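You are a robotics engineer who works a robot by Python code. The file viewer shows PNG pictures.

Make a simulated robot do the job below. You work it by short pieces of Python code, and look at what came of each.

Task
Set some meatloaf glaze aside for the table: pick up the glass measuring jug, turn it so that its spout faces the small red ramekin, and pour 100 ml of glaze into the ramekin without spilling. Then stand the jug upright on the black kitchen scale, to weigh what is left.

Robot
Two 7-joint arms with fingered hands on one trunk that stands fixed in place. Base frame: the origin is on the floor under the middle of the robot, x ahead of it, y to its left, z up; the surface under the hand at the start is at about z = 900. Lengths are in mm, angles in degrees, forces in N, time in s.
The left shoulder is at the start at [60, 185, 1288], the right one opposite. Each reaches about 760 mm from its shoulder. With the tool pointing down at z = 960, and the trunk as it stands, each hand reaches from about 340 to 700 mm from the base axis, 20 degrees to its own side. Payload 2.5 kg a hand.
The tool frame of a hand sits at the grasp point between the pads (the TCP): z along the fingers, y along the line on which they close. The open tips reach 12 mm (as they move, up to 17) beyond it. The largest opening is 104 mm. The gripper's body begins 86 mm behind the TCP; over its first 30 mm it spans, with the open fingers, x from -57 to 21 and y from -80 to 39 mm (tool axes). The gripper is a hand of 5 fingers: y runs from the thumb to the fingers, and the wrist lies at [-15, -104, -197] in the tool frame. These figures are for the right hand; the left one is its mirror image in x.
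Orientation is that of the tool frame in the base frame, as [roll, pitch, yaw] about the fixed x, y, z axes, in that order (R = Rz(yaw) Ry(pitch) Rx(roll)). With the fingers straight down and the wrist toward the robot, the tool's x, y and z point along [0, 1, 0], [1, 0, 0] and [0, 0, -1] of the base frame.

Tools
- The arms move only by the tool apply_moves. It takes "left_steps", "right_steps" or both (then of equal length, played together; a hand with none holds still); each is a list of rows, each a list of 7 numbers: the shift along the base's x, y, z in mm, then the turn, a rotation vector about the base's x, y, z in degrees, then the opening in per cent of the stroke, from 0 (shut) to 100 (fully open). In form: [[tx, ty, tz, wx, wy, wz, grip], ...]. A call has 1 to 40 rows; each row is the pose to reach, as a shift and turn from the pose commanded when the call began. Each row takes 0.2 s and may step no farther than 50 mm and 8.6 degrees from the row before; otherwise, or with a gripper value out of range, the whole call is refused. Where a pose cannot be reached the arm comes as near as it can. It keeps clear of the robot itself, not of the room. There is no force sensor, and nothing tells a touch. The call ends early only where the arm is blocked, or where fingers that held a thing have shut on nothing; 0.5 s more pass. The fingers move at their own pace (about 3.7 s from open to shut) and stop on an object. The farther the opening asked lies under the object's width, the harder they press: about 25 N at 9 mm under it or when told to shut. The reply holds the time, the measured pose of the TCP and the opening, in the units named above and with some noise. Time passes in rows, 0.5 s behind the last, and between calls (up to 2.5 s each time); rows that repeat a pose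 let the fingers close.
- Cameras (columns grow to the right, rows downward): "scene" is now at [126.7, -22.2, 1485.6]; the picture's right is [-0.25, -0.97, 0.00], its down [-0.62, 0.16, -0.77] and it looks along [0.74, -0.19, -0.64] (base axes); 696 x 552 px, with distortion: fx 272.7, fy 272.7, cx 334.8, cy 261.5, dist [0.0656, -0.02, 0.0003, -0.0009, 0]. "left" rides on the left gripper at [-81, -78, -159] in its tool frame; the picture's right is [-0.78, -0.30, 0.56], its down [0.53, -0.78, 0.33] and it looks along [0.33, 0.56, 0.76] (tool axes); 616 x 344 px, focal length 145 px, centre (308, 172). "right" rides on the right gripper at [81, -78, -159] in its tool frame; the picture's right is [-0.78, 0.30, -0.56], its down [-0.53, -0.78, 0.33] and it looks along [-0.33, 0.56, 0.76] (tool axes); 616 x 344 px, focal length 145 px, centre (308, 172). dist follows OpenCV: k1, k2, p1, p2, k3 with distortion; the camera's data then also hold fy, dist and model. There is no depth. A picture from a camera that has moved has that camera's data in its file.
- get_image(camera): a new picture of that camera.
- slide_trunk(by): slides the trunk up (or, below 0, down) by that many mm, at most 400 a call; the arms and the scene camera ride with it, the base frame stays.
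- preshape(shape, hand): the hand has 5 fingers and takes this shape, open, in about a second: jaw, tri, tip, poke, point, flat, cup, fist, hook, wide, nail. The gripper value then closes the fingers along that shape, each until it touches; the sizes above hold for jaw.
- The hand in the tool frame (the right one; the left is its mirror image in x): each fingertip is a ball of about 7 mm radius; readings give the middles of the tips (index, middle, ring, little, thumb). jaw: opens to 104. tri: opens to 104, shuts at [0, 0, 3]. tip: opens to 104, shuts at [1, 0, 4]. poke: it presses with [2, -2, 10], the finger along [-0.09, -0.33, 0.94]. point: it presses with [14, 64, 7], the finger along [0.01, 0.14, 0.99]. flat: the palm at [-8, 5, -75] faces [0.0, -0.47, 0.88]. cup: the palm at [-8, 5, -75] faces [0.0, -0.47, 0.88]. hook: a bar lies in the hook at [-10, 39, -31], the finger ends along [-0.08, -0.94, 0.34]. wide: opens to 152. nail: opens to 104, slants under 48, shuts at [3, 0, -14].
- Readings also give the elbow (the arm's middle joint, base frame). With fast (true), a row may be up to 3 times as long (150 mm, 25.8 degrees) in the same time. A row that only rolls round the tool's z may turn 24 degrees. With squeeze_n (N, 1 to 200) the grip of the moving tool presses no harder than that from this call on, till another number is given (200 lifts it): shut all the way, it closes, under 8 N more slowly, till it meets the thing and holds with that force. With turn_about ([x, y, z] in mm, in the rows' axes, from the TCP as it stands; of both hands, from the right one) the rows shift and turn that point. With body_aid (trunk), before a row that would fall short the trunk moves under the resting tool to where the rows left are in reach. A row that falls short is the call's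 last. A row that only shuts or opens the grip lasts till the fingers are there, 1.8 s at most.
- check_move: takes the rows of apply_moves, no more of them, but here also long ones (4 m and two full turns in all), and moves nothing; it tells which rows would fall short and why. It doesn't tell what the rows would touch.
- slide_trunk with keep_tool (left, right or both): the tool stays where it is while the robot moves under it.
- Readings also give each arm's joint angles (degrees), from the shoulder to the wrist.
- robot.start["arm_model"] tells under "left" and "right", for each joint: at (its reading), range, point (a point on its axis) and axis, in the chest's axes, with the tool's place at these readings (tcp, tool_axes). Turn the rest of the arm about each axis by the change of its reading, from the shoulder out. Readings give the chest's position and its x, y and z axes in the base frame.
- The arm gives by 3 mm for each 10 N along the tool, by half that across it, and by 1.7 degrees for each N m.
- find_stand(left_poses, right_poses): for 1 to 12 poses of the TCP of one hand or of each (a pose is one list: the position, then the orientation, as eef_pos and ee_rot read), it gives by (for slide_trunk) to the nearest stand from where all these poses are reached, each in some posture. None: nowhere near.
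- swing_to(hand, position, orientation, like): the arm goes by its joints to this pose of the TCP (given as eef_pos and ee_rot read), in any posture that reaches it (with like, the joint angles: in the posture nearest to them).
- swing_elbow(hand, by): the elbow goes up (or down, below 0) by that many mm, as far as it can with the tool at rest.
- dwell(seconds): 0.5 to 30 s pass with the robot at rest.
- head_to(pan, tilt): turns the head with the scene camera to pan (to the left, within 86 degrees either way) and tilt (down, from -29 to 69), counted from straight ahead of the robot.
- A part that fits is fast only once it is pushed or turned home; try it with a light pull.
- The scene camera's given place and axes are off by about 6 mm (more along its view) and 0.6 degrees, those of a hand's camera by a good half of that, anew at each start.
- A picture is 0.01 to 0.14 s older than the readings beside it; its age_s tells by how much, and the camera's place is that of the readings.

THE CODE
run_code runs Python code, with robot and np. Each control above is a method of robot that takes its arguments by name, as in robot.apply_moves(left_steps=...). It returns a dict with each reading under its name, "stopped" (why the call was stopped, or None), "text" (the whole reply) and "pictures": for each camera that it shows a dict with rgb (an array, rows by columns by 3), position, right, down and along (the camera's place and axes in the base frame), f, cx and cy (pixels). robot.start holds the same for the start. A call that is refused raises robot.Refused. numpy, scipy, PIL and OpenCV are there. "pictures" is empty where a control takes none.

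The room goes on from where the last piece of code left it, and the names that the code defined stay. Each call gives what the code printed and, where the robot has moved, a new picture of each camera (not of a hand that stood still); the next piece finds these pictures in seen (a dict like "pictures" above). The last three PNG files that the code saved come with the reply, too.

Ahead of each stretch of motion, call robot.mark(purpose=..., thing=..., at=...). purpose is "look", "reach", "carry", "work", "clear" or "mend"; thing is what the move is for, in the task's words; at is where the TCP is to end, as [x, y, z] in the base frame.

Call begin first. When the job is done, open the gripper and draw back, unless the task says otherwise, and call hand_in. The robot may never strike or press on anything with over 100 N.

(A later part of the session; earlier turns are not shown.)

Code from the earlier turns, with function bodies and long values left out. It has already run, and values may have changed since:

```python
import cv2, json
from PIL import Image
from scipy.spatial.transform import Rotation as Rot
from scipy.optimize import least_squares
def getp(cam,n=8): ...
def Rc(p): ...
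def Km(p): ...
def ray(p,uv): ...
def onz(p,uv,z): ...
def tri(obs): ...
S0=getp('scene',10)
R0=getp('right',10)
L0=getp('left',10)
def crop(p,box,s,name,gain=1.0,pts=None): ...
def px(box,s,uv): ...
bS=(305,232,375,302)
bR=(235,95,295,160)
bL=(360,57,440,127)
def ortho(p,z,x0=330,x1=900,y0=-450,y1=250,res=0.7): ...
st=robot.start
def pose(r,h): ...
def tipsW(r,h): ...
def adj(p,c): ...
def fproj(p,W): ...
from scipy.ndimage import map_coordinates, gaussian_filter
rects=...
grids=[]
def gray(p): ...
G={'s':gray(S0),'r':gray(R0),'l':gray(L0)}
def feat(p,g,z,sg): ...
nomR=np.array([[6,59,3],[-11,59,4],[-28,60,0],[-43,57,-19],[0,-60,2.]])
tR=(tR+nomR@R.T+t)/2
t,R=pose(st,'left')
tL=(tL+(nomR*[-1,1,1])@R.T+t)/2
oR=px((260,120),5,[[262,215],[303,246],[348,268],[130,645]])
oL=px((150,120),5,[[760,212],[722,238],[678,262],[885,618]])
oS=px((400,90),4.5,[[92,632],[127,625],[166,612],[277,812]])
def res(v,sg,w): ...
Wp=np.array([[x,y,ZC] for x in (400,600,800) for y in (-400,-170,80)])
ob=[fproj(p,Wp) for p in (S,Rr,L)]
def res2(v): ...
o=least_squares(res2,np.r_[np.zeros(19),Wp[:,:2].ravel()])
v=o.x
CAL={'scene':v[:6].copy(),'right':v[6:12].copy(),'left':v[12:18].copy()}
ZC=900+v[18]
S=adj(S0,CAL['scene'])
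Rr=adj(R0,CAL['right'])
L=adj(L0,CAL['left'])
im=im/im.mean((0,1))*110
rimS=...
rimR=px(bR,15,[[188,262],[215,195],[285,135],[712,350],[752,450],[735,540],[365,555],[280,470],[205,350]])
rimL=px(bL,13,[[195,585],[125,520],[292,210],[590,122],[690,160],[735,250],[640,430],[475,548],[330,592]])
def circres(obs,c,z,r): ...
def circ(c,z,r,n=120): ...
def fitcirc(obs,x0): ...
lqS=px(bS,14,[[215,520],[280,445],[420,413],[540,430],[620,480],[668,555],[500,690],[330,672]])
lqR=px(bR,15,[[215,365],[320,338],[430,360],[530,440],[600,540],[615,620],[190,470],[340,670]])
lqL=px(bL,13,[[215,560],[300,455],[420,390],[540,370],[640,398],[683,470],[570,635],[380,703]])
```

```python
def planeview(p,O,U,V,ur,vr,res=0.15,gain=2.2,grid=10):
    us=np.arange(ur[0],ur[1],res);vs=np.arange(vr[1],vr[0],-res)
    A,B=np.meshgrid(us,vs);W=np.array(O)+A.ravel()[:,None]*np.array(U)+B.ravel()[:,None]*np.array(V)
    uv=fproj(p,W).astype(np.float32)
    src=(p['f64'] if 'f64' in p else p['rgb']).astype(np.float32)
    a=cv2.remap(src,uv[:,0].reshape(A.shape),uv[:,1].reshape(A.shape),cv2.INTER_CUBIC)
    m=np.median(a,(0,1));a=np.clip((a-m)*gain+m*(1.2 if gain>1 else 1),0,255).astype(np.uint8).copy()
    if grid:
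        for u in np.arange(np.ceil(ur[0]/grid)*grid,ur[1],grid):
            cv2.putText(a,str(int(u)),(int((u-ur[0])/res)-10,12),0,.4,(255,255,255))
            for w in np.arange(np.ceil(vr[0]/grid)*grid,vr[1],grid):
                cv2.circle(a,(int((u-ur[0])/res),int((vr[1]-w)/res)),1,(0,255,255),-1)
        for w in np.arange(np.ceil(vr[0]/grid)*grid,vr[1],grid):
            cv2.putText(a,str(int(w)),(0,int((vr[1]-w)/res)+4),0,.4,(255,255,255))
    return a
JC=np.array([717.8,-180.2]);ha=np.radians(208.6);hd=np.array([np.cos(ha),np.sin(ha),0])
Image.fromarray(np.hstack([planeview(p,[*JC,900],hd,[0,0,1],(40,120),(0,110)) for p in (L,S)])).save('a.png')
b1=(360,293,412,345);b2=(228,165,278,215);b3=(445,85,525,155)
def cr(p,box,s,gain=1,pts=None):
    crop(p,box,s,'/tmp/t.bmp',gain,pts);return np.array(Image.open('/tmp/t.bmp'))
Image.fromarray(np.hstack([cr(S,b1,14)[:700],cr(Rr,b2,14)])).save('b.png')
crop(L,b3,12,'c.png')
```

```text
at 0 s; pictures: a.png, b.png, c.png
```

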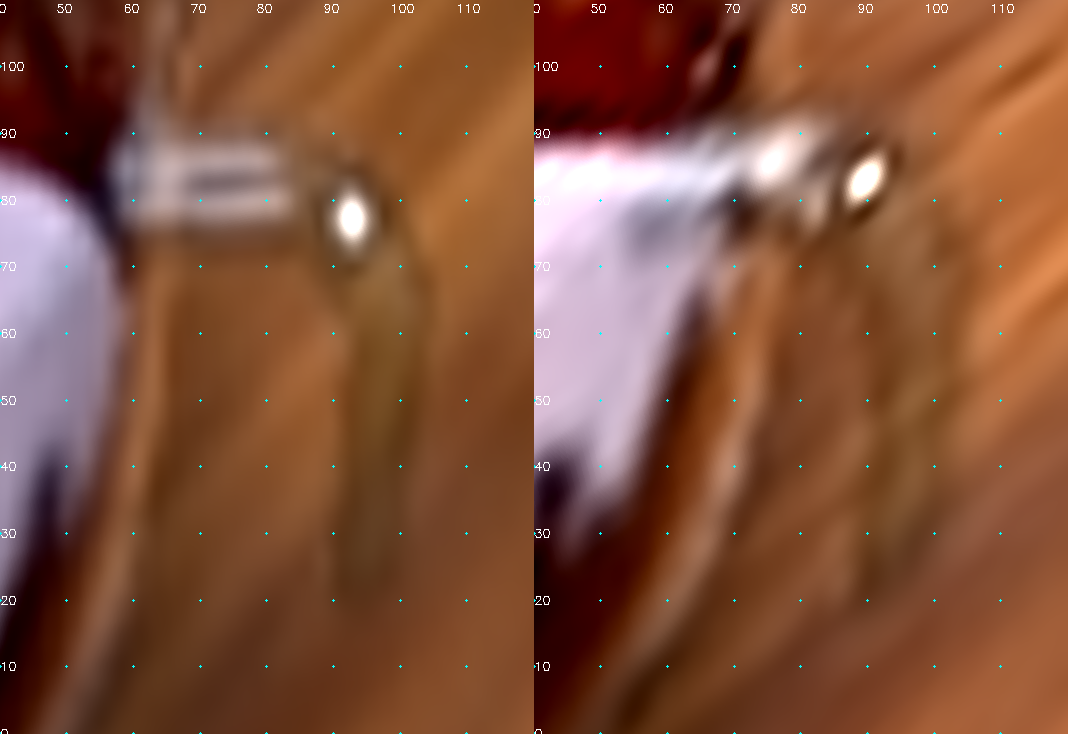

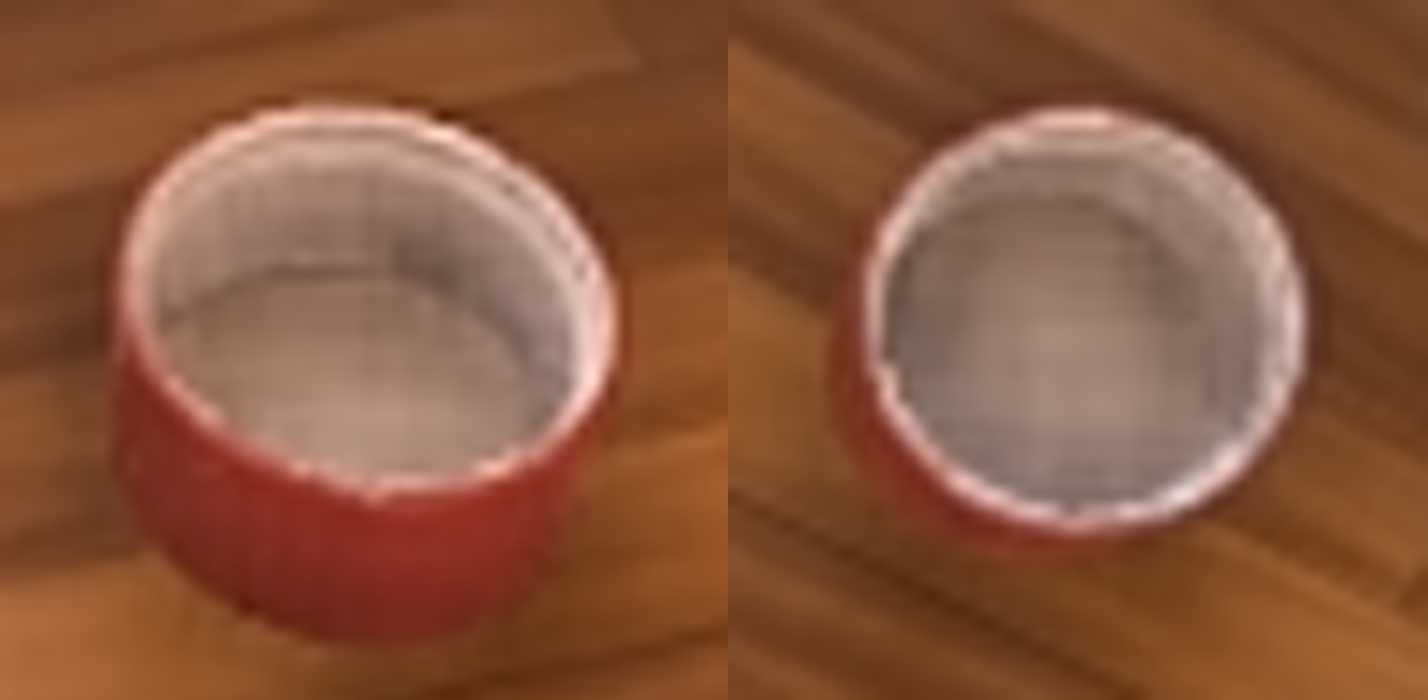

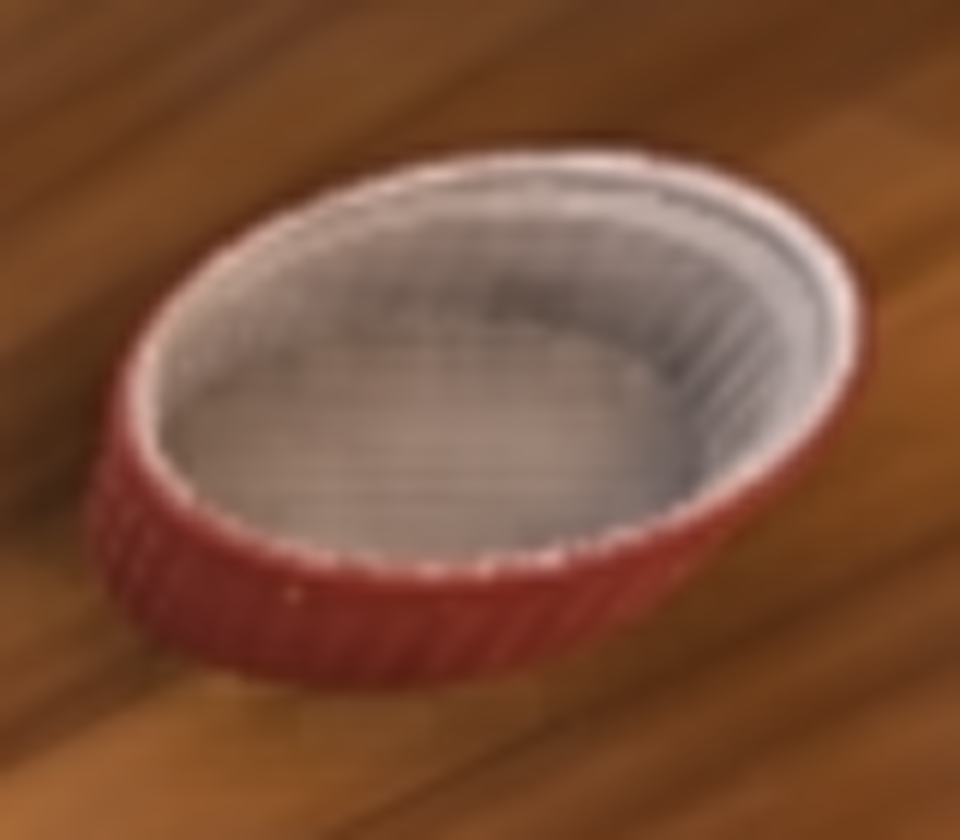

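```python
rS=px(b1,14,[[135,290],[165,200],[250,130],[340,113],[450,135],[550,205],[602,310],[580,400],[500,468],[390,490],[300,470],[200,410]])
rR=px(b2,14,np.array([[873,300],[900,210],[980,140],[1080,118],[1180,145],[1260,220],[1295,320],[1265,430],[1190,497],[1080,525],[965,492],[890,395]])-[728,0])
rL=px(b3,12,[[140,400],[180,305],[280,225],[420,172],[590,158],[740,190],[835,270],[845,340],[790,435],[690,512],[560,557],[430,570],[290,550],[180,490]])
print('ramekin rim',fitcirc([(S,rS),(Rr,rR),(L,rL)],[520,-255,945,42]))
fS=px(b1,14,[[170,315],[230,280],[320,268],[410,275],[490,315],[540,380]])
fR=px(b2,14,np.array([[915,255],[970,210],[1050,200],[1130,218],[1185,265]])-[728,0])
fL=px(b3,12,[[180,410],[260,350],[400,315],[530,310],[640,345],[700,420]])
print('floor',fitcirc([(S,fS),(Rr,fR),(L,fL)],[520,-255,905,36]))
RC=fitcirc([(S,rS),(Rr,rR),(L,rL)],[520,-255,945,42])[0]
o=least_squares(lambda v:circres([(S,fS),(Rr,fR),(L,fL)],RC[:2],v[0],v[1]),[905,36],diff_step=1e-4);print(o.x)
Image.fromarray(np.hstack([planeview(p,[*JC,989.6],[0,-1,0],[1,0,0],(-85,85),(-100,90),res=.3,grid=20) for p in (S,Rr,L)])).save('a.png')
Image.fromarray(np.hstack([planeview(p,[0,0,918],[0,-1,0],[1,0,0],(-150,80),(440,730),res=.45,gain=1,grid=20) for p in (S,Rr,L)])).save('b.png')
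def jugpts(c=JC):
    return [(circ(c,989.6,60.6,60),(0,255,0)),(circ(c,935.6,48.1,60),(0,255,255)),(circ(c,900,42,50),(255,255,0)),(circ(c,915,49,50),(0,0,255))]
Image.fromarray(np.hstack([cr(S,bS,8,1.8,jugpts())[:520],cr(Rr,bR,8,1.8,jugpts())[:520],cr(L,bL,8,1.8,jugpts())[:520]])).save('c.png')
```

```text
ramekin rim (array([ 518.3, -257.7,  944.5,   41.8]), np.float64(0.29))
floor (array([ 518.8, -259.2,  908.8,   36.5]), np.float64(0.3))
[911.43977881  35.9610283 ]
at 0 s; pictures: a.png, b.png, c.png
```

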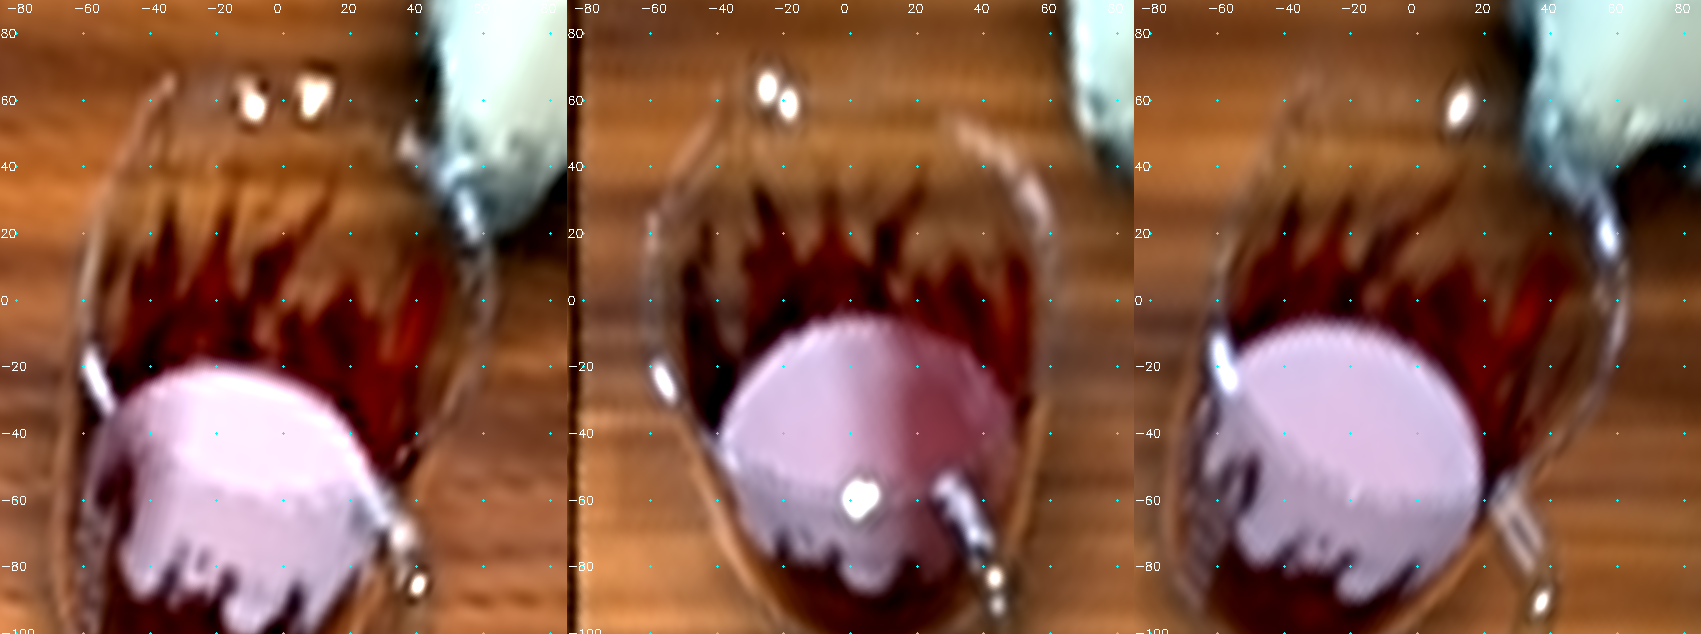

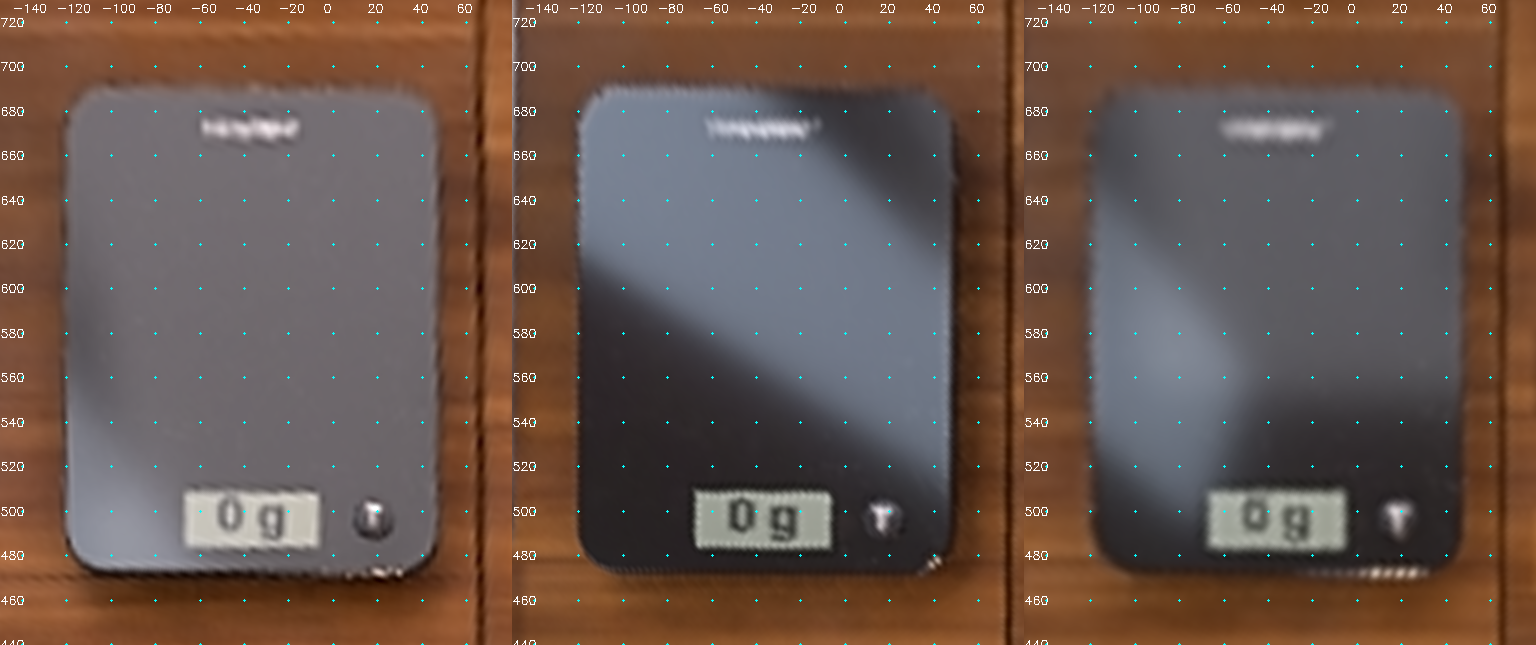

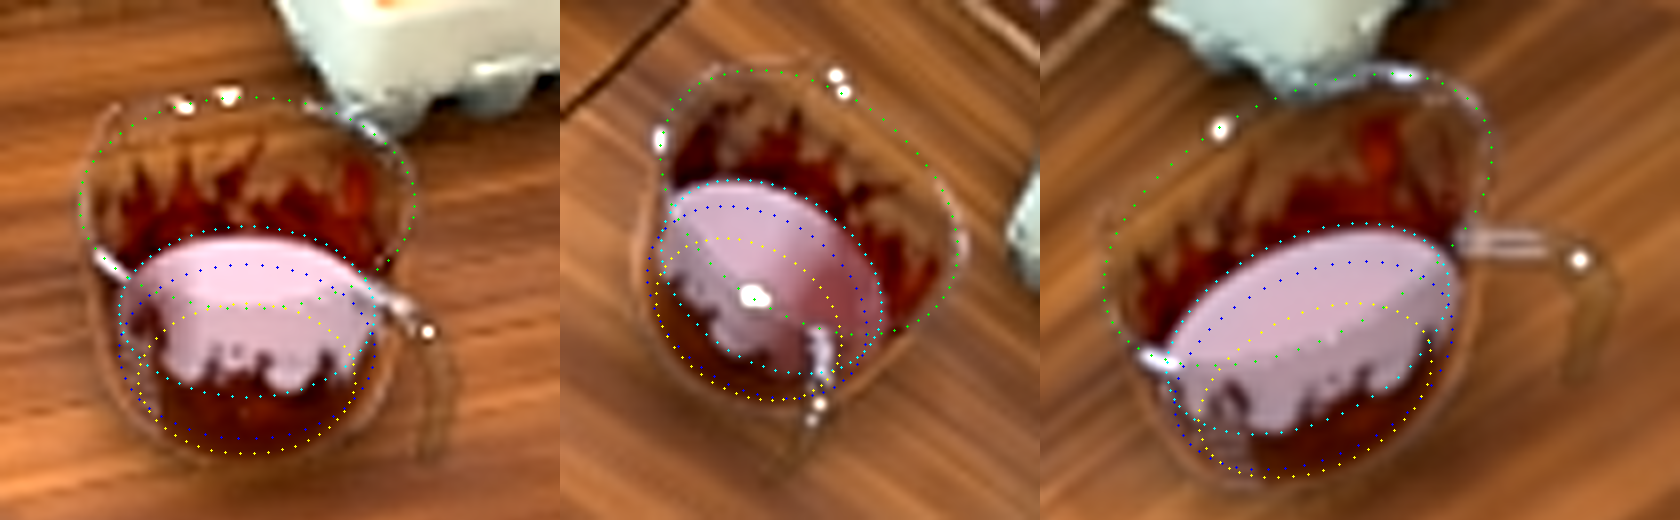

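```python
def RZ(a): return Rot.from_euler('z',a,degrees=True).as_matrix()
def RV(ax,a): ax=np.array(ax,float);return Rot.from_rotvec(ax/np.linalg.norm(ax)*np.radians(a)).as_matrix()
def eul(R): return Rot.from_matrix(R).as_euler('xyz',degrees=True)
Rup=np.array([[0,0,1],[0,-1,0],[1,0,0.]]).T
def graspJ(a=-22,roll=10,hyz=(20,-53),hz=62,pitch=0):
    # tool pose in the jug frame (x to spout, z up, origin at base centre)
    R=RV([0,1,0],pitch)@RV([1,0,0],roll)@RZ(a)@Rup
    t=np.array([-97,0,hz])-R@np.array([0,*hyz])
    return t,R
tg,Rg=graspJ()
def toolAt(tj,Rj,g=None):
    t,R=g if g is not None else (tg,Rg)
    return tj+Rj@t,Rj@R
J0=(np.array([*JC,900.]),RZ(28.6))
LIP=np.array([73,0,89.])
def pourJ(phi,tilt,lip):
    Rj=RZ(phi)@RV([0,1,0],tilt);return np.array(lip)-Rj@LIP,Rj
WR=np.array([-15,-104,-197.]);CAMR=np.array([81,-78,-159.])
poses=[toolAt(*J0)]+[toolAt(*pourJ(85,a,[518,-272,z])) for a,z in [(0,1040),(45,990),(78,970)]]+[toolAt(np.array([595,36,918.]),RZ(85))]
for t,R in poses:
    print(np.round(t),np.round(eul(R)),'wrist',np.round(t+R@WR),'cam',np.round(t+R@CAMR), robot.find_stand(right_poses=[[*t,*eul(R)]])['text'])
robot.mark(purpose='reach',thing='glass measuring jug',at=[float(x) for x in np.round(poses[0][0])])
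r=robot.preshape(shape='hook',hand='right');print(r['text'])
def look(cam,n=6): return adj(getp(cam,n),CAL[cam])
S1=look('scene');R1=look('right')
crop(S1,(400,90,640,290),4.5,'a.png',1,[(tipsW(r,'right'),(0,255,0))])
crop(R1,(200,80,480,320),4,'b.png',1,[(tipsW(r,'right'),(0,255,0))])
```

```text
[ 683. -201.  962.] [-112.  -80.  -61.] wrist [ 475. -120.  977.] cam [ 524. -156. 1064.] by: -300.0
[ 509. -385. 1013.] [-112.  -80.   -5.] wrist [ 327. -513. 1028.] cam [ 384. -493. 1115.] by: -200.0
[ 511. -371. 1051.] [168. -44.  71.] wrist [ 333. -447. 1163.] cam [ 394. -372. 1207.] by: 0.0
[ 515. -322. 1075.] [160. -12.  75.] wrist [ 344. -323. 1219.] cam [ 406. -236. 1212.] by: 0.0
[593.  -4. 980.] [-112.  -80.   -5.] wrist [ 411. -133.  995.] cam [ 467. -112. 1082.] by: -100.0
time: 1.6
left_eef_pos: [441.6, 78.0, 1194.4]
left_ee_rot: [-179.9, 0.0, 90.0]
left_width: 103.7
left_shape: jaw
left_fingertips: [[-5.5, 58.3, 3.7], [11.2, 58.9, 4.5], [27.7, 60.3, 0.1], [43.2, 56.7, -18.9], [0.3, -58.7, 2.4]]
left_joint angles: [75.2, 28.5, -49.0, 117.3, 52.0, -115.2, 63.3]
left_elbow: [300.1, 299.7, 1239.9]
right_eef_pos: [442.1, -293.2, 1204.3]
right_ee_rot: [-179.9, 0.0, 90.0]
right_width: 40.2
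right_shape: hook
right_fingertips: [[8.0, 34.4, -16.1], [-10.4, 38.1, -8.6], [-28.7, 34.3, -13.2], [-46.5, 24.7, -27.2], [48.1, 49.4, -41.5]]
right_joint angles: [-9.6, 119.2, 17.0, 113.3, 97.3, -52.4, 37.0]
right_elbow: [104.7, -418.0, 1421.1]
trunk travel left (down, up): [-683.0, 257.0]
chest position: [0.5, -0.4, 1287.9]
chest axes: [[1.0, 0.0, 0.0], [0.0, 1.0, 0.0], [0.0, 0.0, 1.0]]
head pan, tilt: [-14.4, 39.9]
at 2 s; pictures: scene, right, a.png, b.png
```

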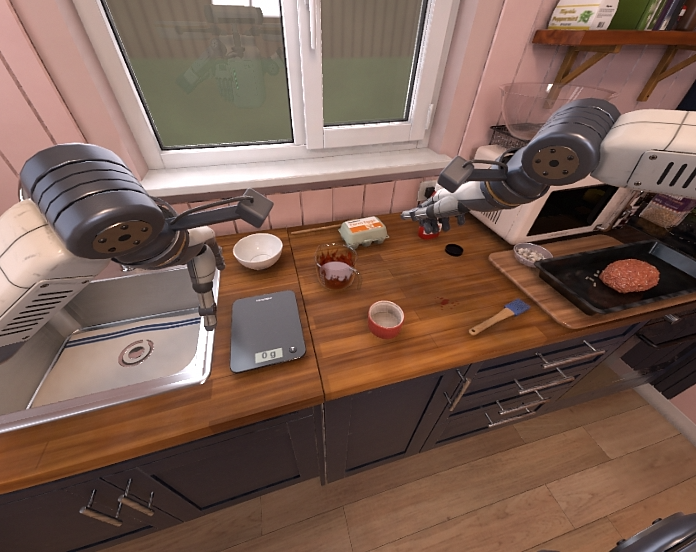

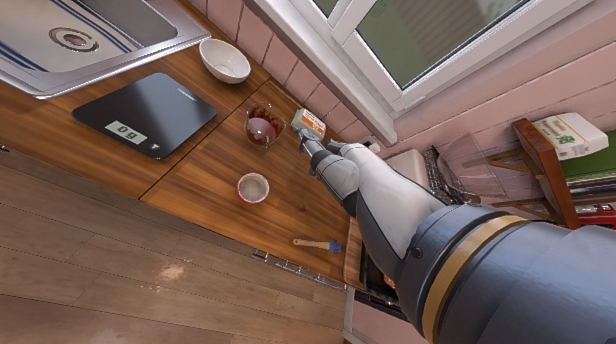

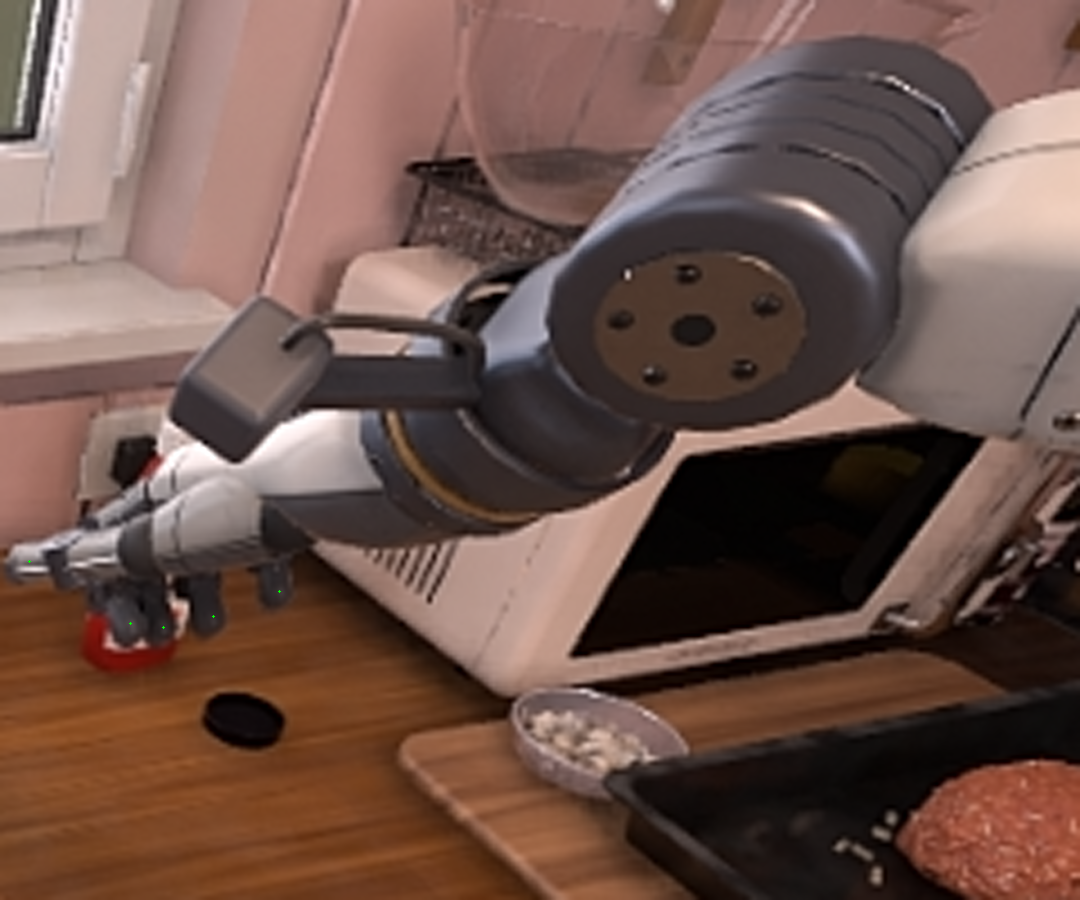

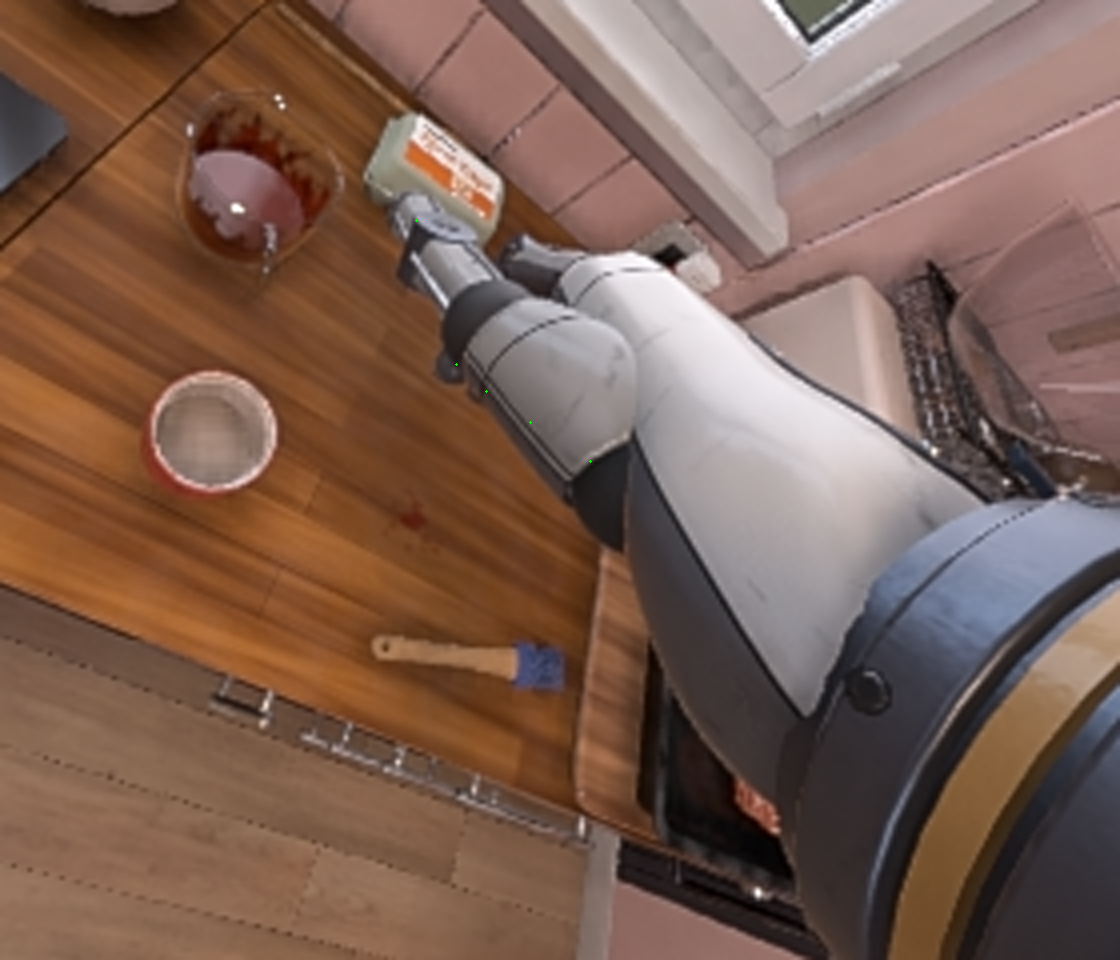

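```python
t,R=pose(r,'right')
def toT(X): return (X-t)@R
for n,a,b in [('th base',(285,522),(610,490)),('meta',(215,520),(560,385)),('th mcp',(138,545),(482,315)),('th ip',(62,558),(432,240)),('th tip',(22,562),(412,215)),('idx mcp',(160,490),(580,275)),('idx pip',(92,532),(518,255)),('idx tip',(125,625),(452,364))]:
    X,e=tri([(S1,px((400,90),4.5,a)),(R1,px((200,80),4,b))]);print(n,np.round(toT(X),1),e)
AM=robot.start['arm_model']['right']
def fk(q,chz=1288):
    Rm=np.eye(3);tm=np.zeros(3);pts=[];axs=[]
    for i in range(7):
        p0=np.array(AM['point'][i]);a0=np.array(AM['axis'][i])
        pts.append(Rm@p0+tm+[0,0,chz]);axs.append(Rm@a0)
        Ri=RV(a0,q[i]-AM['at'][i])
        tm=tm+Rm@(p0-Ri@p0);Rm=Rm@Ri
    return Rm@np.array(AM['tcp'])+tm+[0,0,chz],Rm@np.array(AM['tool_axes']).T,np.array(pts),np.array(axs)
tt,RR,pts,axs=fk(r['right_joint angles'])
def ring(c,ax,rad,n=60):
    ax=np.array(ax,float);u=np.cross(ax,[.3,.5,.8]);u/=np.linalg.norm(u);w=np.cross(ax,u);th=np.linspace(0,6.28,n)
    return c+rad*(np.outer(np.cos(th),u)+np.outer(np.sin(th),w))
ov=[(ring(pts[5]-42*axs[5],axs[5],28),(0,255,0)),(ring(pts[5]+42*axs[5],axs[5],30),(0,255,255)),(ring(pts[5]-80*axs[6],axs[6],34),(255,255,0)),(ring(pts[5]-70*axs[4],axs[4],35),(255,0,0))]
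crop(S1,(400,70,696,290),4,'a.png',1,ov)
for q4 in (2,10,20,30,50):
    q=list(AM['at']);q[3]=q4;p=fk(q)[2];print(q4,np.linalg.norm(p[5]-p[1]))
crop(S1,(0,130,290,380),4,'b.png')
```

```text
th base [ 10.4 -29.1 -93. ] [array([-0.27,  0.11]), array([0.47, 0.29])]
meta [ 19.3  -9.2 -84.9] [array([-0.07, -0.01]), array([0.06, 0.1 ])]
th mcp [ 31.   10.5 -66.9] [array([-0.02, -0.01]), array([0.  , 0.04])]
th ip [ 43.8  36.  -50.4] [array([-0.39, -0.48]), array([-0.16,  0.97])]
th tip [ 49.5  51.8 -39.8] [array([0.02, 0.02]), array([ 0.01, -0.04])]
idx mcp [ 11.9  33.7 -74.3] [array([-0.47, -0.49]), array([-0.16,  1.08])]
idx pip [  9.9  70.9 -37.1] [array([-0.2 , -0.24]), array([-0.08,  0.43])]
idx tip [  9.1  34.8 -14.8] [array([0.26, 0.1 ]), array([-0.1 , -0.34])]
2 530.6350146017977
10 531.4857532660451
20 528.9099326907632
30 522.3102620728679
50 497.2707898965999
at 2 s; pictures: a.png, b.png
```

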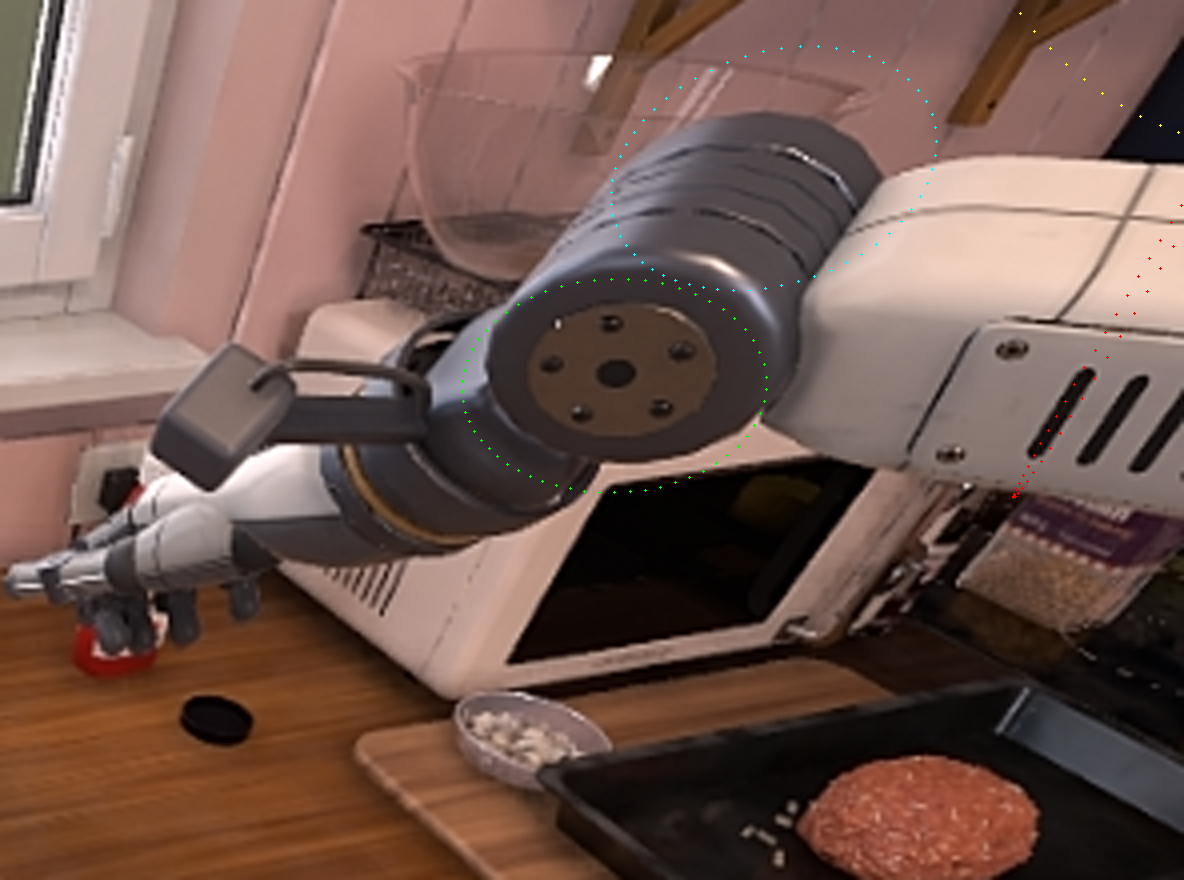

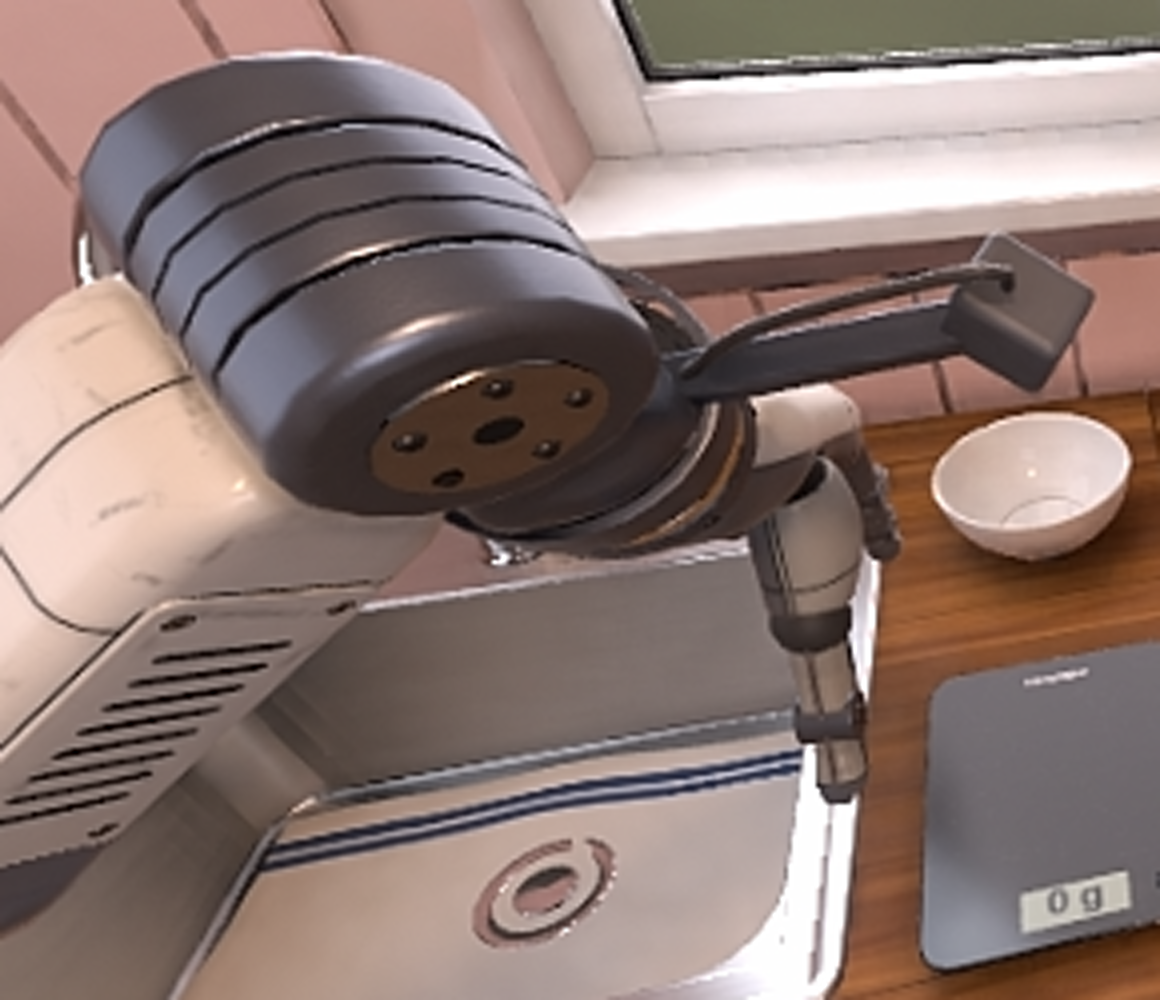

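```python
rng=np.array(AM['range'])
def ik(t,R,chz,q0,wq=0.01):
    def f(q):
        a,B,_,_=fk(q,chz)
        return np.r_[a-t,np.degrees(Rot.from_matrix(B@R.T).as_rotvec())*3,wq*(q-q0)]
    o=least_squares(f,np.clip(q0,rng[:,0]+1,rng[:,1]-1),bounds=(rng[:,0],rng[:,1]))
    return o.x,np.linalg.norm(o.fun[:6])
rs=np.random.RandomState(0)
for chz in (1228,1168,1100):
    print('chest',chz)
    t,R=poses[0]
    sols=[]
    for k in range(14):
        q,e=ik(t,R,chz,rs.uniform(rng[:,0],rng[:,1]))
        if e<1: sols.append(q)
    for q in sorted(sols,key=lambda q:q[1]): print(np.round(q),np.round(fk(q,chz)[2][3]))
def row(t0,R0,t1,R1,g): return [*map(float,t1-t0),*map(float,np.degrees(Rot.from_matrix(R1@R0.T).as_rotvec())),float(g)]
t0,R0_=pose(r,'right')
for dz in (0,100,200):
    c=robot.check_move(right_steps=[row(t0,R0_,poses[0][0]+[-40,-20,dz+80],poses[0][1],100),row(t0,R0_,poses[0][0]+[0,0,dz],poses[0][1],100)]);print(dz,c['text'])
```

```text
chest 1228
[ 36. -23.  31.  54.  54.  20.   8.] [ 223.  -89. 1034.]
[ 36. -23.  31.  54.  54.  20.   8.] [ 223.  -89. 1034.]
[  36.  -23.   31.   54. -126.  -20. -172.] [ 223.  -89. 1034.]
[  36.  -23.   31.   54. -125.  -20. -172.] [ 222.  -90. 1033.]
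[  36.  -23.   31.   54. -125.  -20. -172.] [ 222.  -90. 1033.]
[ 32. -14.  11.  54.  82.  30.  -1.] [ 217. -123. 1016.]
[  38.    9.  -39.   54.  -55.  -54. -172.] [ 238. -217. 1027.]
[  77.   12. -135.   54.   12.  -70. -130.] [ 318. -225. 1156.]
[  49.   17.  -69.   54.  -34.  -64. -161.] [ 264. -247. 1062.]
chest 1168
[ 34. -23.  21.  68.  93.  25. -28.] [217. -86. 970.]
[ 32. -14.   6.  68. 105.  34. -25.] [ 215. -122.  955.]
[ 32.  -7.  -5.  68. 112.  41. -21.] [ 218. -152.  950.]
[ 32.  -6.  -5.  68. -67. -42. 159.] [ 218. -154.  950.]
[ 37.  10. -33.  68. -49. -57. 172.] [ 236. -223.  966.]
[ 44.  18. -50.  68. 142.  64.   1.] [ 252. -253.  989.]
[ 49.  21. -60.  68. 149.  68.   6.] [ 262. -267. 1007.]
[  51.   22.  -64.   68.  -29.  -69. -172.] [ 266. -270. 1014.]
chest 1100
[ 38.   4. -20.  78. -47. -58. 153.] [ 240. -199.  898.]
[ 48.  20. -46.  78. 149.  70. -11.] [ 261. -262.  936.]
[  97.   22. -129.   78.   17.  -76. -142.] [ 316. -271. 1117.]
[ 50.  22. -51.  78. -28. -71. 172.] [ 265. -272.  946.]
[  96.   23. -127.   78. -164.   76.   37.] [ 315. -274. 1113.]
[  96.   23. -127.   78. -164.   76.   37.] [ 315. -274. 1113.]
[ 60.  27. -68.  78. 162.  76.   2.] [ 279. -292.  983.]
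[ 62.  28. -72.  78. 164.  76.   4.] [ 282. -294.  991.]
0 right hand would fall short: row 1, 2 (row 1: joint 1, 7 at its end (1 is at the shoulder); short by 111.0 mm and 50.0 degrees; another posture of the arm reaches the last pose; with body_aid the robot looks for a place from which the rows are in reach)
right fingertips at the last pose, as now bent (base frame): [[672.0, -238.0, 965.0], [678.0, -239.0, 946.0], [672.0, -232.0, 929.0], [654.0, -222.0, 912.0], [651.0, -262.0, 1004.0]]
100 right hand would fall short: row 1, 2 (row 1: joint 1, 7 at its end (1 is at the shoulder); short by 74.0 mm and 39.0 degrees; another posture of the arm reaches the last pose; with body_aid the robot looks for a place from which the rows are in reach)
right fingertips at the last pose, as now bent (base frame): [[672.0, -238.0, 1065.0], [678.0, -239.0, 1046.0], [672.0, -232.0, 1029.0], [654.0, -222.0, 1012.0], [651.0, -262.0, 1104.0]]
200 right hand would fall short: row 1, 2 (row 1: joint 1, 7 at its end (1 is at the shoulder); short by 52.0 mm and 29.0 degrees; another posture of the arm reaches the last pose; with body_aid the robot looks for a place from which the rows are in reach)
right fingertips at the last pose, as now bent (base frame): [[672.0, -238.0, 1165.0], [678.0, -239.0, 1146.0], [672.0, -232.0, 1129.0], [654.0, -222.0, 1112.0], [651.0, -262.0, 1204.0]]
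at 2 s; pictures: scene
```

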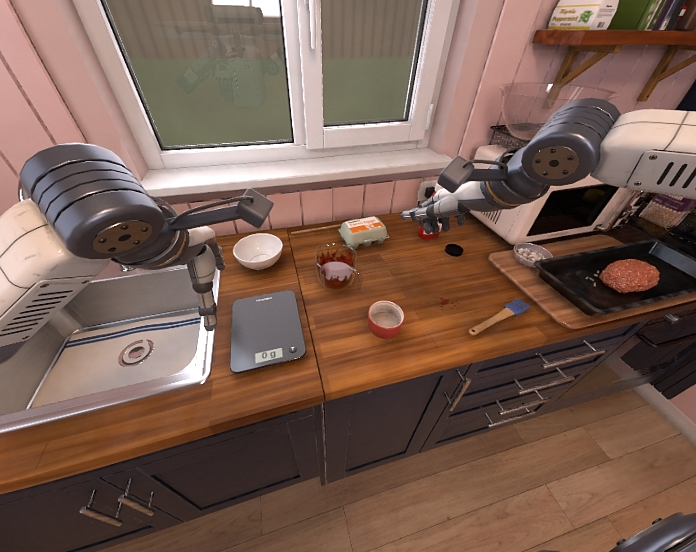

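```python
def lerpJ(A,B,n):
    rv=Rot.from_matrix(B[1]@A[1].T).as_rotvec()
    return [(A[0]+(B[0]-A[0])*s,Rot.from_rotvec(rv*s).as_matrix()@A[1]) for s in np.linspace(0,1,n+1)[1:]]
def plan(phi,phis):
    d=np.array([np.cos(np.radians(phi)),np.sin(np.radians(phi))])
    l=RC[:2]-14*d
    K=[J0,(J0[0]+[-20,-10,85],J0[1]),pourJ(phi,0,[*(l-30*d),1065]),pourJ(phi,45,[*l,1010]),pourJ(phi,78,[*l,968]),pourJ(phi,45,[*l,1010]),pourJ(phi,0,[*l,1085]),(np.array([595,36,990.]),RZ(phis)),(np.array([595,36,918.]),RZ(phis))]
    return K
def trace(K,q,chz,n=6,show=3):
    for i in range(len(K)-1):
        for j,Jp in enumerate(lerpJ(K[i],K[i+1],n)):
            q,e=ik(*toolAt(*Jp),chz,q,wq=np.array([1,1,1,1,.6,.6,.6])*.03)
            if j%show==show-1: print(i+1,j,np.round(q),round(e,1),'elb',np.round(fk(q,chz)[2][3]),'wr',np.round(fk(q,chz)[2][5]))
np.set_printoptions(suppress=True,linewidth=150)
for chz in (1208,):
  for phi in (50,65,85):
    print('--',chz,phi)
    q,e=ik(*poses[0],chz,np.array([44,18,-50,60,135,60,1.]));print(np.round(q))
    trace(plan(phi,phi),q,chz)
```

```text
-- 1208 50
[ 42.  15. -49.  60. 135.  60.   7.]
1 2 [ 41.  19. -47.  73. 141.  65.  -2.] 0.0 elb [ 242. -260. 1022.] wr [ 465. -125. 1019.]
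1 5 [ 42.  23. -45.  82. 147.  70.  -9.] 0.0 elb [ 242. -275. 1029.] wr [ 455. -130. 1062.]
2 2 [ 18.  62. -39. 118. 156.  62.   4.] 0.0 elb [ 118. -416. 1080.] wr [ 321. -254. 1057.]
2 5 [  2. 107. -58. 124. 123.  58.  67.] 0.0 elb [  69. -448. 1270.] wr [ 195. -379. 1053.]
3 2 [  3. 119. -45. 134. 154.  48.  34.] 0.0 elb [  68. -429. 1326.] wr [ 219. -351. 1129.]
3 5 [-18. 147. -30. 135. 164.  47.  40.] 17.3 elb [ 145. -340. 1413.] wr [ 247. -329. 1174.]
4 2 [-18. 147. -27. 132. 164.  41.  28.] 52.9 elb [ 144. -340. 1414.] wr [ 264. -330. 1183.]
4 5 [-20. 147. -23. 129. 164.  40.  16.] 87.4 elb [ 152. -339. 1411.] wr [ 279. -328. 1183.]
5 2 [-18. 147. -27. 132. 164.  41.  28.] 52.9 elb [ 144. -340. 1414.] wr [ 264. -330. 1183.]
5 5 [-18. 147. -30. 135. 164.  47.  40.] 17.3 elb [ 145. -340. 1413.] wr [ 247. -329. 1174.]
6 2 [-21. 138. -33. 135. 152.  58.  58.] 0.0 elb [ 144. -374. 1382.] wr [ 229. -339. 1139.]
6 5 [-28. 120. -32. 128. 134.  70.  73.] 0.0 elb [ 135. -424. 1312.] wr [ 214. -356. 1073.]
7 2 [-66. 139.  21. 130. 164.  86.  57.] 14.6 elb [ 259. -356. 1276.] wr [ 279. -199. 1069.]
7 5 [-66. 147.  35. 116. 164.  57.  53.] 103.5 elb [ 279. -322. 1288.] wr [ 354. -152. 1105.]
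8 2 [-66. 147.  33. 116. 164.  53.  55.] 115.1 elb [ 279. -323. 1287.] wr [ 354. -161. 1097.]
8 5 [-66. 147.  30. 115. 164.  50.  56.] 129.2 elb [ 279. -324. 1287.] wr [ 354. -169. 1090.]
-- 1208 65
[ 42.  15. -49.  60. 135.  60.   7.]
1 2 [ 41.  19. -47.  73. 141.  65.  -2.] 0.0 elb [ 242. -260. 1022.] wr [ 465. -125. 1019.]
1 5 [ 42.  23. -45.  82. 147.  70.  -9.] 0.0 elb [ 242. -275. 1029.] wr [ 455. -130. 1062.]
2 2 [ 18.  66. -38. 111. 157.  46.   7.] 0.0 elb [ 113. -427. 1099.] wr [ 334. -295. 1057.]
2 5 [  3. 103. -52. 103.  91.  42.  97.] 0.0 elb [  70. -452. 1252.] wr [ 238. -459. 1053.]
3 2 [  4. 115. -45. 115. 118.  27.  63.] 0.0 elb [  67. -435. 1311.] wr [ 253. -425. 1129.]
3 5 [-12. 135. -28. 123. 155.  29.  30.] 0.0 elb [ 115. -381. 1386.] wr [ 278. -371. 1183.]
4 2 [-18. 147. -23. 124. 164.  30.  21.] 17.9 elb [ 148. -339. 1413.] wr [ 297. -341. 1199.]
4 5 [-21. 147. -20. 124. 164.  32.   9.] 52.5 elb [ 156. -338. 1410.] wr [ 304. -332. 1195.]
5 2 [-18. 147. -23. 124. 164.  30.  21.] 17.9 elb [ 148. -339. 1413.] wr [ 297. -341. 1199.]
5 5 [-13. 137. -29. 123. 152.  30.  34.] 0.0 elb [ 121. -375. 1391.] wr [ 278. -371. 1183.]
6 2 [ -6. 121. -38. 117. 122.  31.  64.] 0.0 elb [  88. -423. 1335.] wr [ 260. -411. 1139.]
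6 5 [ -8. 107. -40. 109. 102.  43.  90.] 0.0 elb [  85. -447. 1274.] wr [ 250. -432. 1073.]
7 2 [ 18.  64. -40. 123. 160.  40.  -2.] 0.0 elb [ 115. -421. 1088.] wr [ 307. -246. 1070.]
7 5 [ 36.  21. -53. 104. 154.  57. -21.] 0.0 elb [ 219. -268. 1005.] wr [ 364.  -59. 1067.]
8 2 [ 32.  21. -55.  99. 148.  53. -16.] 0.0 elb [ 208. -266.  996.] wr [ 364.  -59. 1031.]
8 5 [ 30.  20. -56.  94. 141.  49.  -9.] 0.0 elb [ 199. -262.  989.] wr [364. -59. 995.]
-- 1208 85
[ 42.  15. -49.  60. 135.  60.   7.]
1 2 [ 41.  19. -47.  73. 141.  65.  -2.] 0.0 elb [ 242. -260. 1022.] wr [ 465. -125. 1019.]
1 5 [ 42.  23. -45.  82. 147.  70.  -9.] 0.0 elb [ 242. -275. 1029.] wr [ 455. -130. 1062.]
2 2 [ 21.  66. -35. 100. 159.  25.   6.] 0.0 elb [ 118. -427. 1102.] wr [ 360. -343. 1057.]
2 5 [  7.  68.  -9.  64. 159. -47.  -1.] 0.0 elb [  93. -434. 1107.] wr [ 323. -543. 1053.]
3 2 [ -8.  85.  -3.  83. 157. -29.  -3.] 0.0 elb [  77. -454. 1181.] wr [ 327. -505. 1129.]
3 5 [ -8. 107. -13.  98. 158.  -9.  -4.] 0.0 elb [  89. -445. 1279.] wr [ 332. -447. 1183.]
4 2 [-16. 128. -13. 109. 162.   8.  -3.] 0.0 elb [ 125. -400. 1359.] wr [ 337. -385. 1208.]
4 5 [-23. 147. -14. 115. 164.  21.  -1.] 8.2 elb [ 165. -336. 1407.] wr [ 340. -334. 1213.]
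5 2 [-17. 129. -14. 109. 155.   8.   4.] 0.0 elb [ 127. -398. 1362.] wr [ 337. -385. 1208.]
5 5 [ -7. 107. -13.  98. 155.  -9.  -1.] 0.0 elb [  89. -445. 1277.] wr [ 332. -447. 1183.]
6 2 [-16.  86.   7.  87. 152. -26.   3.] 0.1 elb [  74. -454. 1185.] wr [ 328. -491. 1139.]
6 5 [ -0.  70.  -3.  76. 158. -39.   3.] 0.0 elb [  80. -439. 1115.] wr [ 326. -513. 1073.]
7 2 [ 14.  53. -18. 102.  77. -16.  73.] 0.1 elb [ 119. -398. 1052.] wr [ 368. -323. 1070.]
7 5 [ 26.  14. -25.  97.  21. -32.  99.] 0.0 elb [ 191. -243.  978.] wr [ 410. -133. 1067.]
8 2 [ 23.  14. -26.  92.  21. -25.  97.] 0.0 elb [ 181. -242.  973.] wr [ 410. -133. 1031.]
8 5 [ 22.  14. -28.  87.  22. -18.  96.] 0.0 elb [ 175. -242.  969.] wr [ 410. -133.  995.]
at 2 s; pictures: none, as the robot has not moved
```

```python
def swiv(p):
    s,e,w=p[1],p[3],p[5];u=(w-s)/np.linalg.norm(w-s)
    dn=np.array([0,0,-1.]);dn=dn-u*(dn@u);dn/=np.linalg.norm(dn);out=np.cross(dn,u)
    v=e-s;return np.degrees(np.arctan2(v@out,v@dn))
def iks(t,R,chz,sw,q0):
    def f(q):
        a,B,p,_=fk(q,chz)
        return np.r_[a-t,np.degrees(Rot.from_matrix(B@R.T).as_rotvec())*3,(swiv(p)-sw)*2]
    o=least_squares(f,q0);return o.x,np.linalg.norm(o.fun)
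def wrap(a): return (a+180)%360-180
def canon(q):
    q=wrap(q.copy())
    if q[5]<0: q[4]+=180;q[6]+=180;q[5]*=-1
    return wrap(q)
qg=np.array([42,15,-49,60,135,60,7.])
print(swiv(fk(qg,1208)[2]))
for chz in (1228,):
  for phi in (50,70,90):
    K=plan(phi,phi)
    print('--',chz,phi)
    for i in ([0,1,2,3,4,8] if phi==50 else [2,3,4,8]):
        s=''
        for sw in (10,30,50,70,90):
            q,e=iks(*toolAt(*K[i]),chz,sw,np.array([20,sw,-20,90,100,40,40.]));s+=str(np.round(canon(q)[[0,4,5,6]]).astype(int))+('!' if e>1 else ' ')
        print(i,s)
```

```text
46.04821406336217
-- 1228 50
0 [ 33 107  44   1] [ 37 122  52   6] [ 43 135  59  13] [ 52 149  65  22] [ 61 163  69  31] 
1 [ 29 127  51 -26] [ 34 136  61 -15] [ 43 147  69  -4] [ 55 158  75   8] [ 69 170  79  21] 
2 [ -10 -120   49 -131] [ -22 -120   34 -117] [ -33 -132   19  -94] [-44 174  12 -29] [-57 129  21  28] 
3 [   7 -170   86 -123] [  -2 -165   82 -104] [ -10 -161   76  -86] [ -22 -160   70  -68] [ -59 -161   64  -48] 
4 [  26  155  104 -141] [  28  168  109 -123] [  35 -176  111 -104] [-129 -162  107  -85] [  87 -149  100  -69] 
8 [ 16 117  52 -14] [ 25 127  64  -5] [ 37 138  74   5] [ 51 150  82  16] [ 65 163  88  29] 
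-- 1228 70
2 [   5 -100   66 -148] [  -6  -87   51 -147] [ -16  -70   37 -151] [ -26  -43   25 -167] [-38   5  20 156] 
3 [  14 -142   82 -144] [   3 -135   70 -131] [  -8 -131   57 -118] [ -23 -130   44 -103] [ -64 -135   31  -84] 
4 [  24 -179   94 -155] [  22 -169   92 -137] [  23 -160   87 -120] [  34 -153   80 -103] [ -95 -148   71  -87] 
8 [ 13 150  24 -47] [ 21 141  32 -21] [ 32 140  41  -2] [ 46 143  50  13] [ 62 148  58  28] 
-- 1228 90
2 [  31  -90   80 -171] [  26  -71   73 -172] [  24  -51   66 -176] [ 26 -30  60 177] [-145   -7   58  169] 
3 [  26 -123   82 -166] [  18 -111   70 -159] [  12  -98   56 -155] [   8  -85   41 -155] [-157  -66   27 -161] 
4 [  27 -154   87 -172] [  22 -145   79 -157] [  20 -138   68 -144] [  25 -134   56 -130] [ -99 -133   44 -115] 
8 [  20 -121   25 -136] [  25 -126   14 -114] [  33 -178    7  -46] [ 45 127  13  25] [-120  121   24   48]
at 2 s; pictures: none, as the robot has not moved
```

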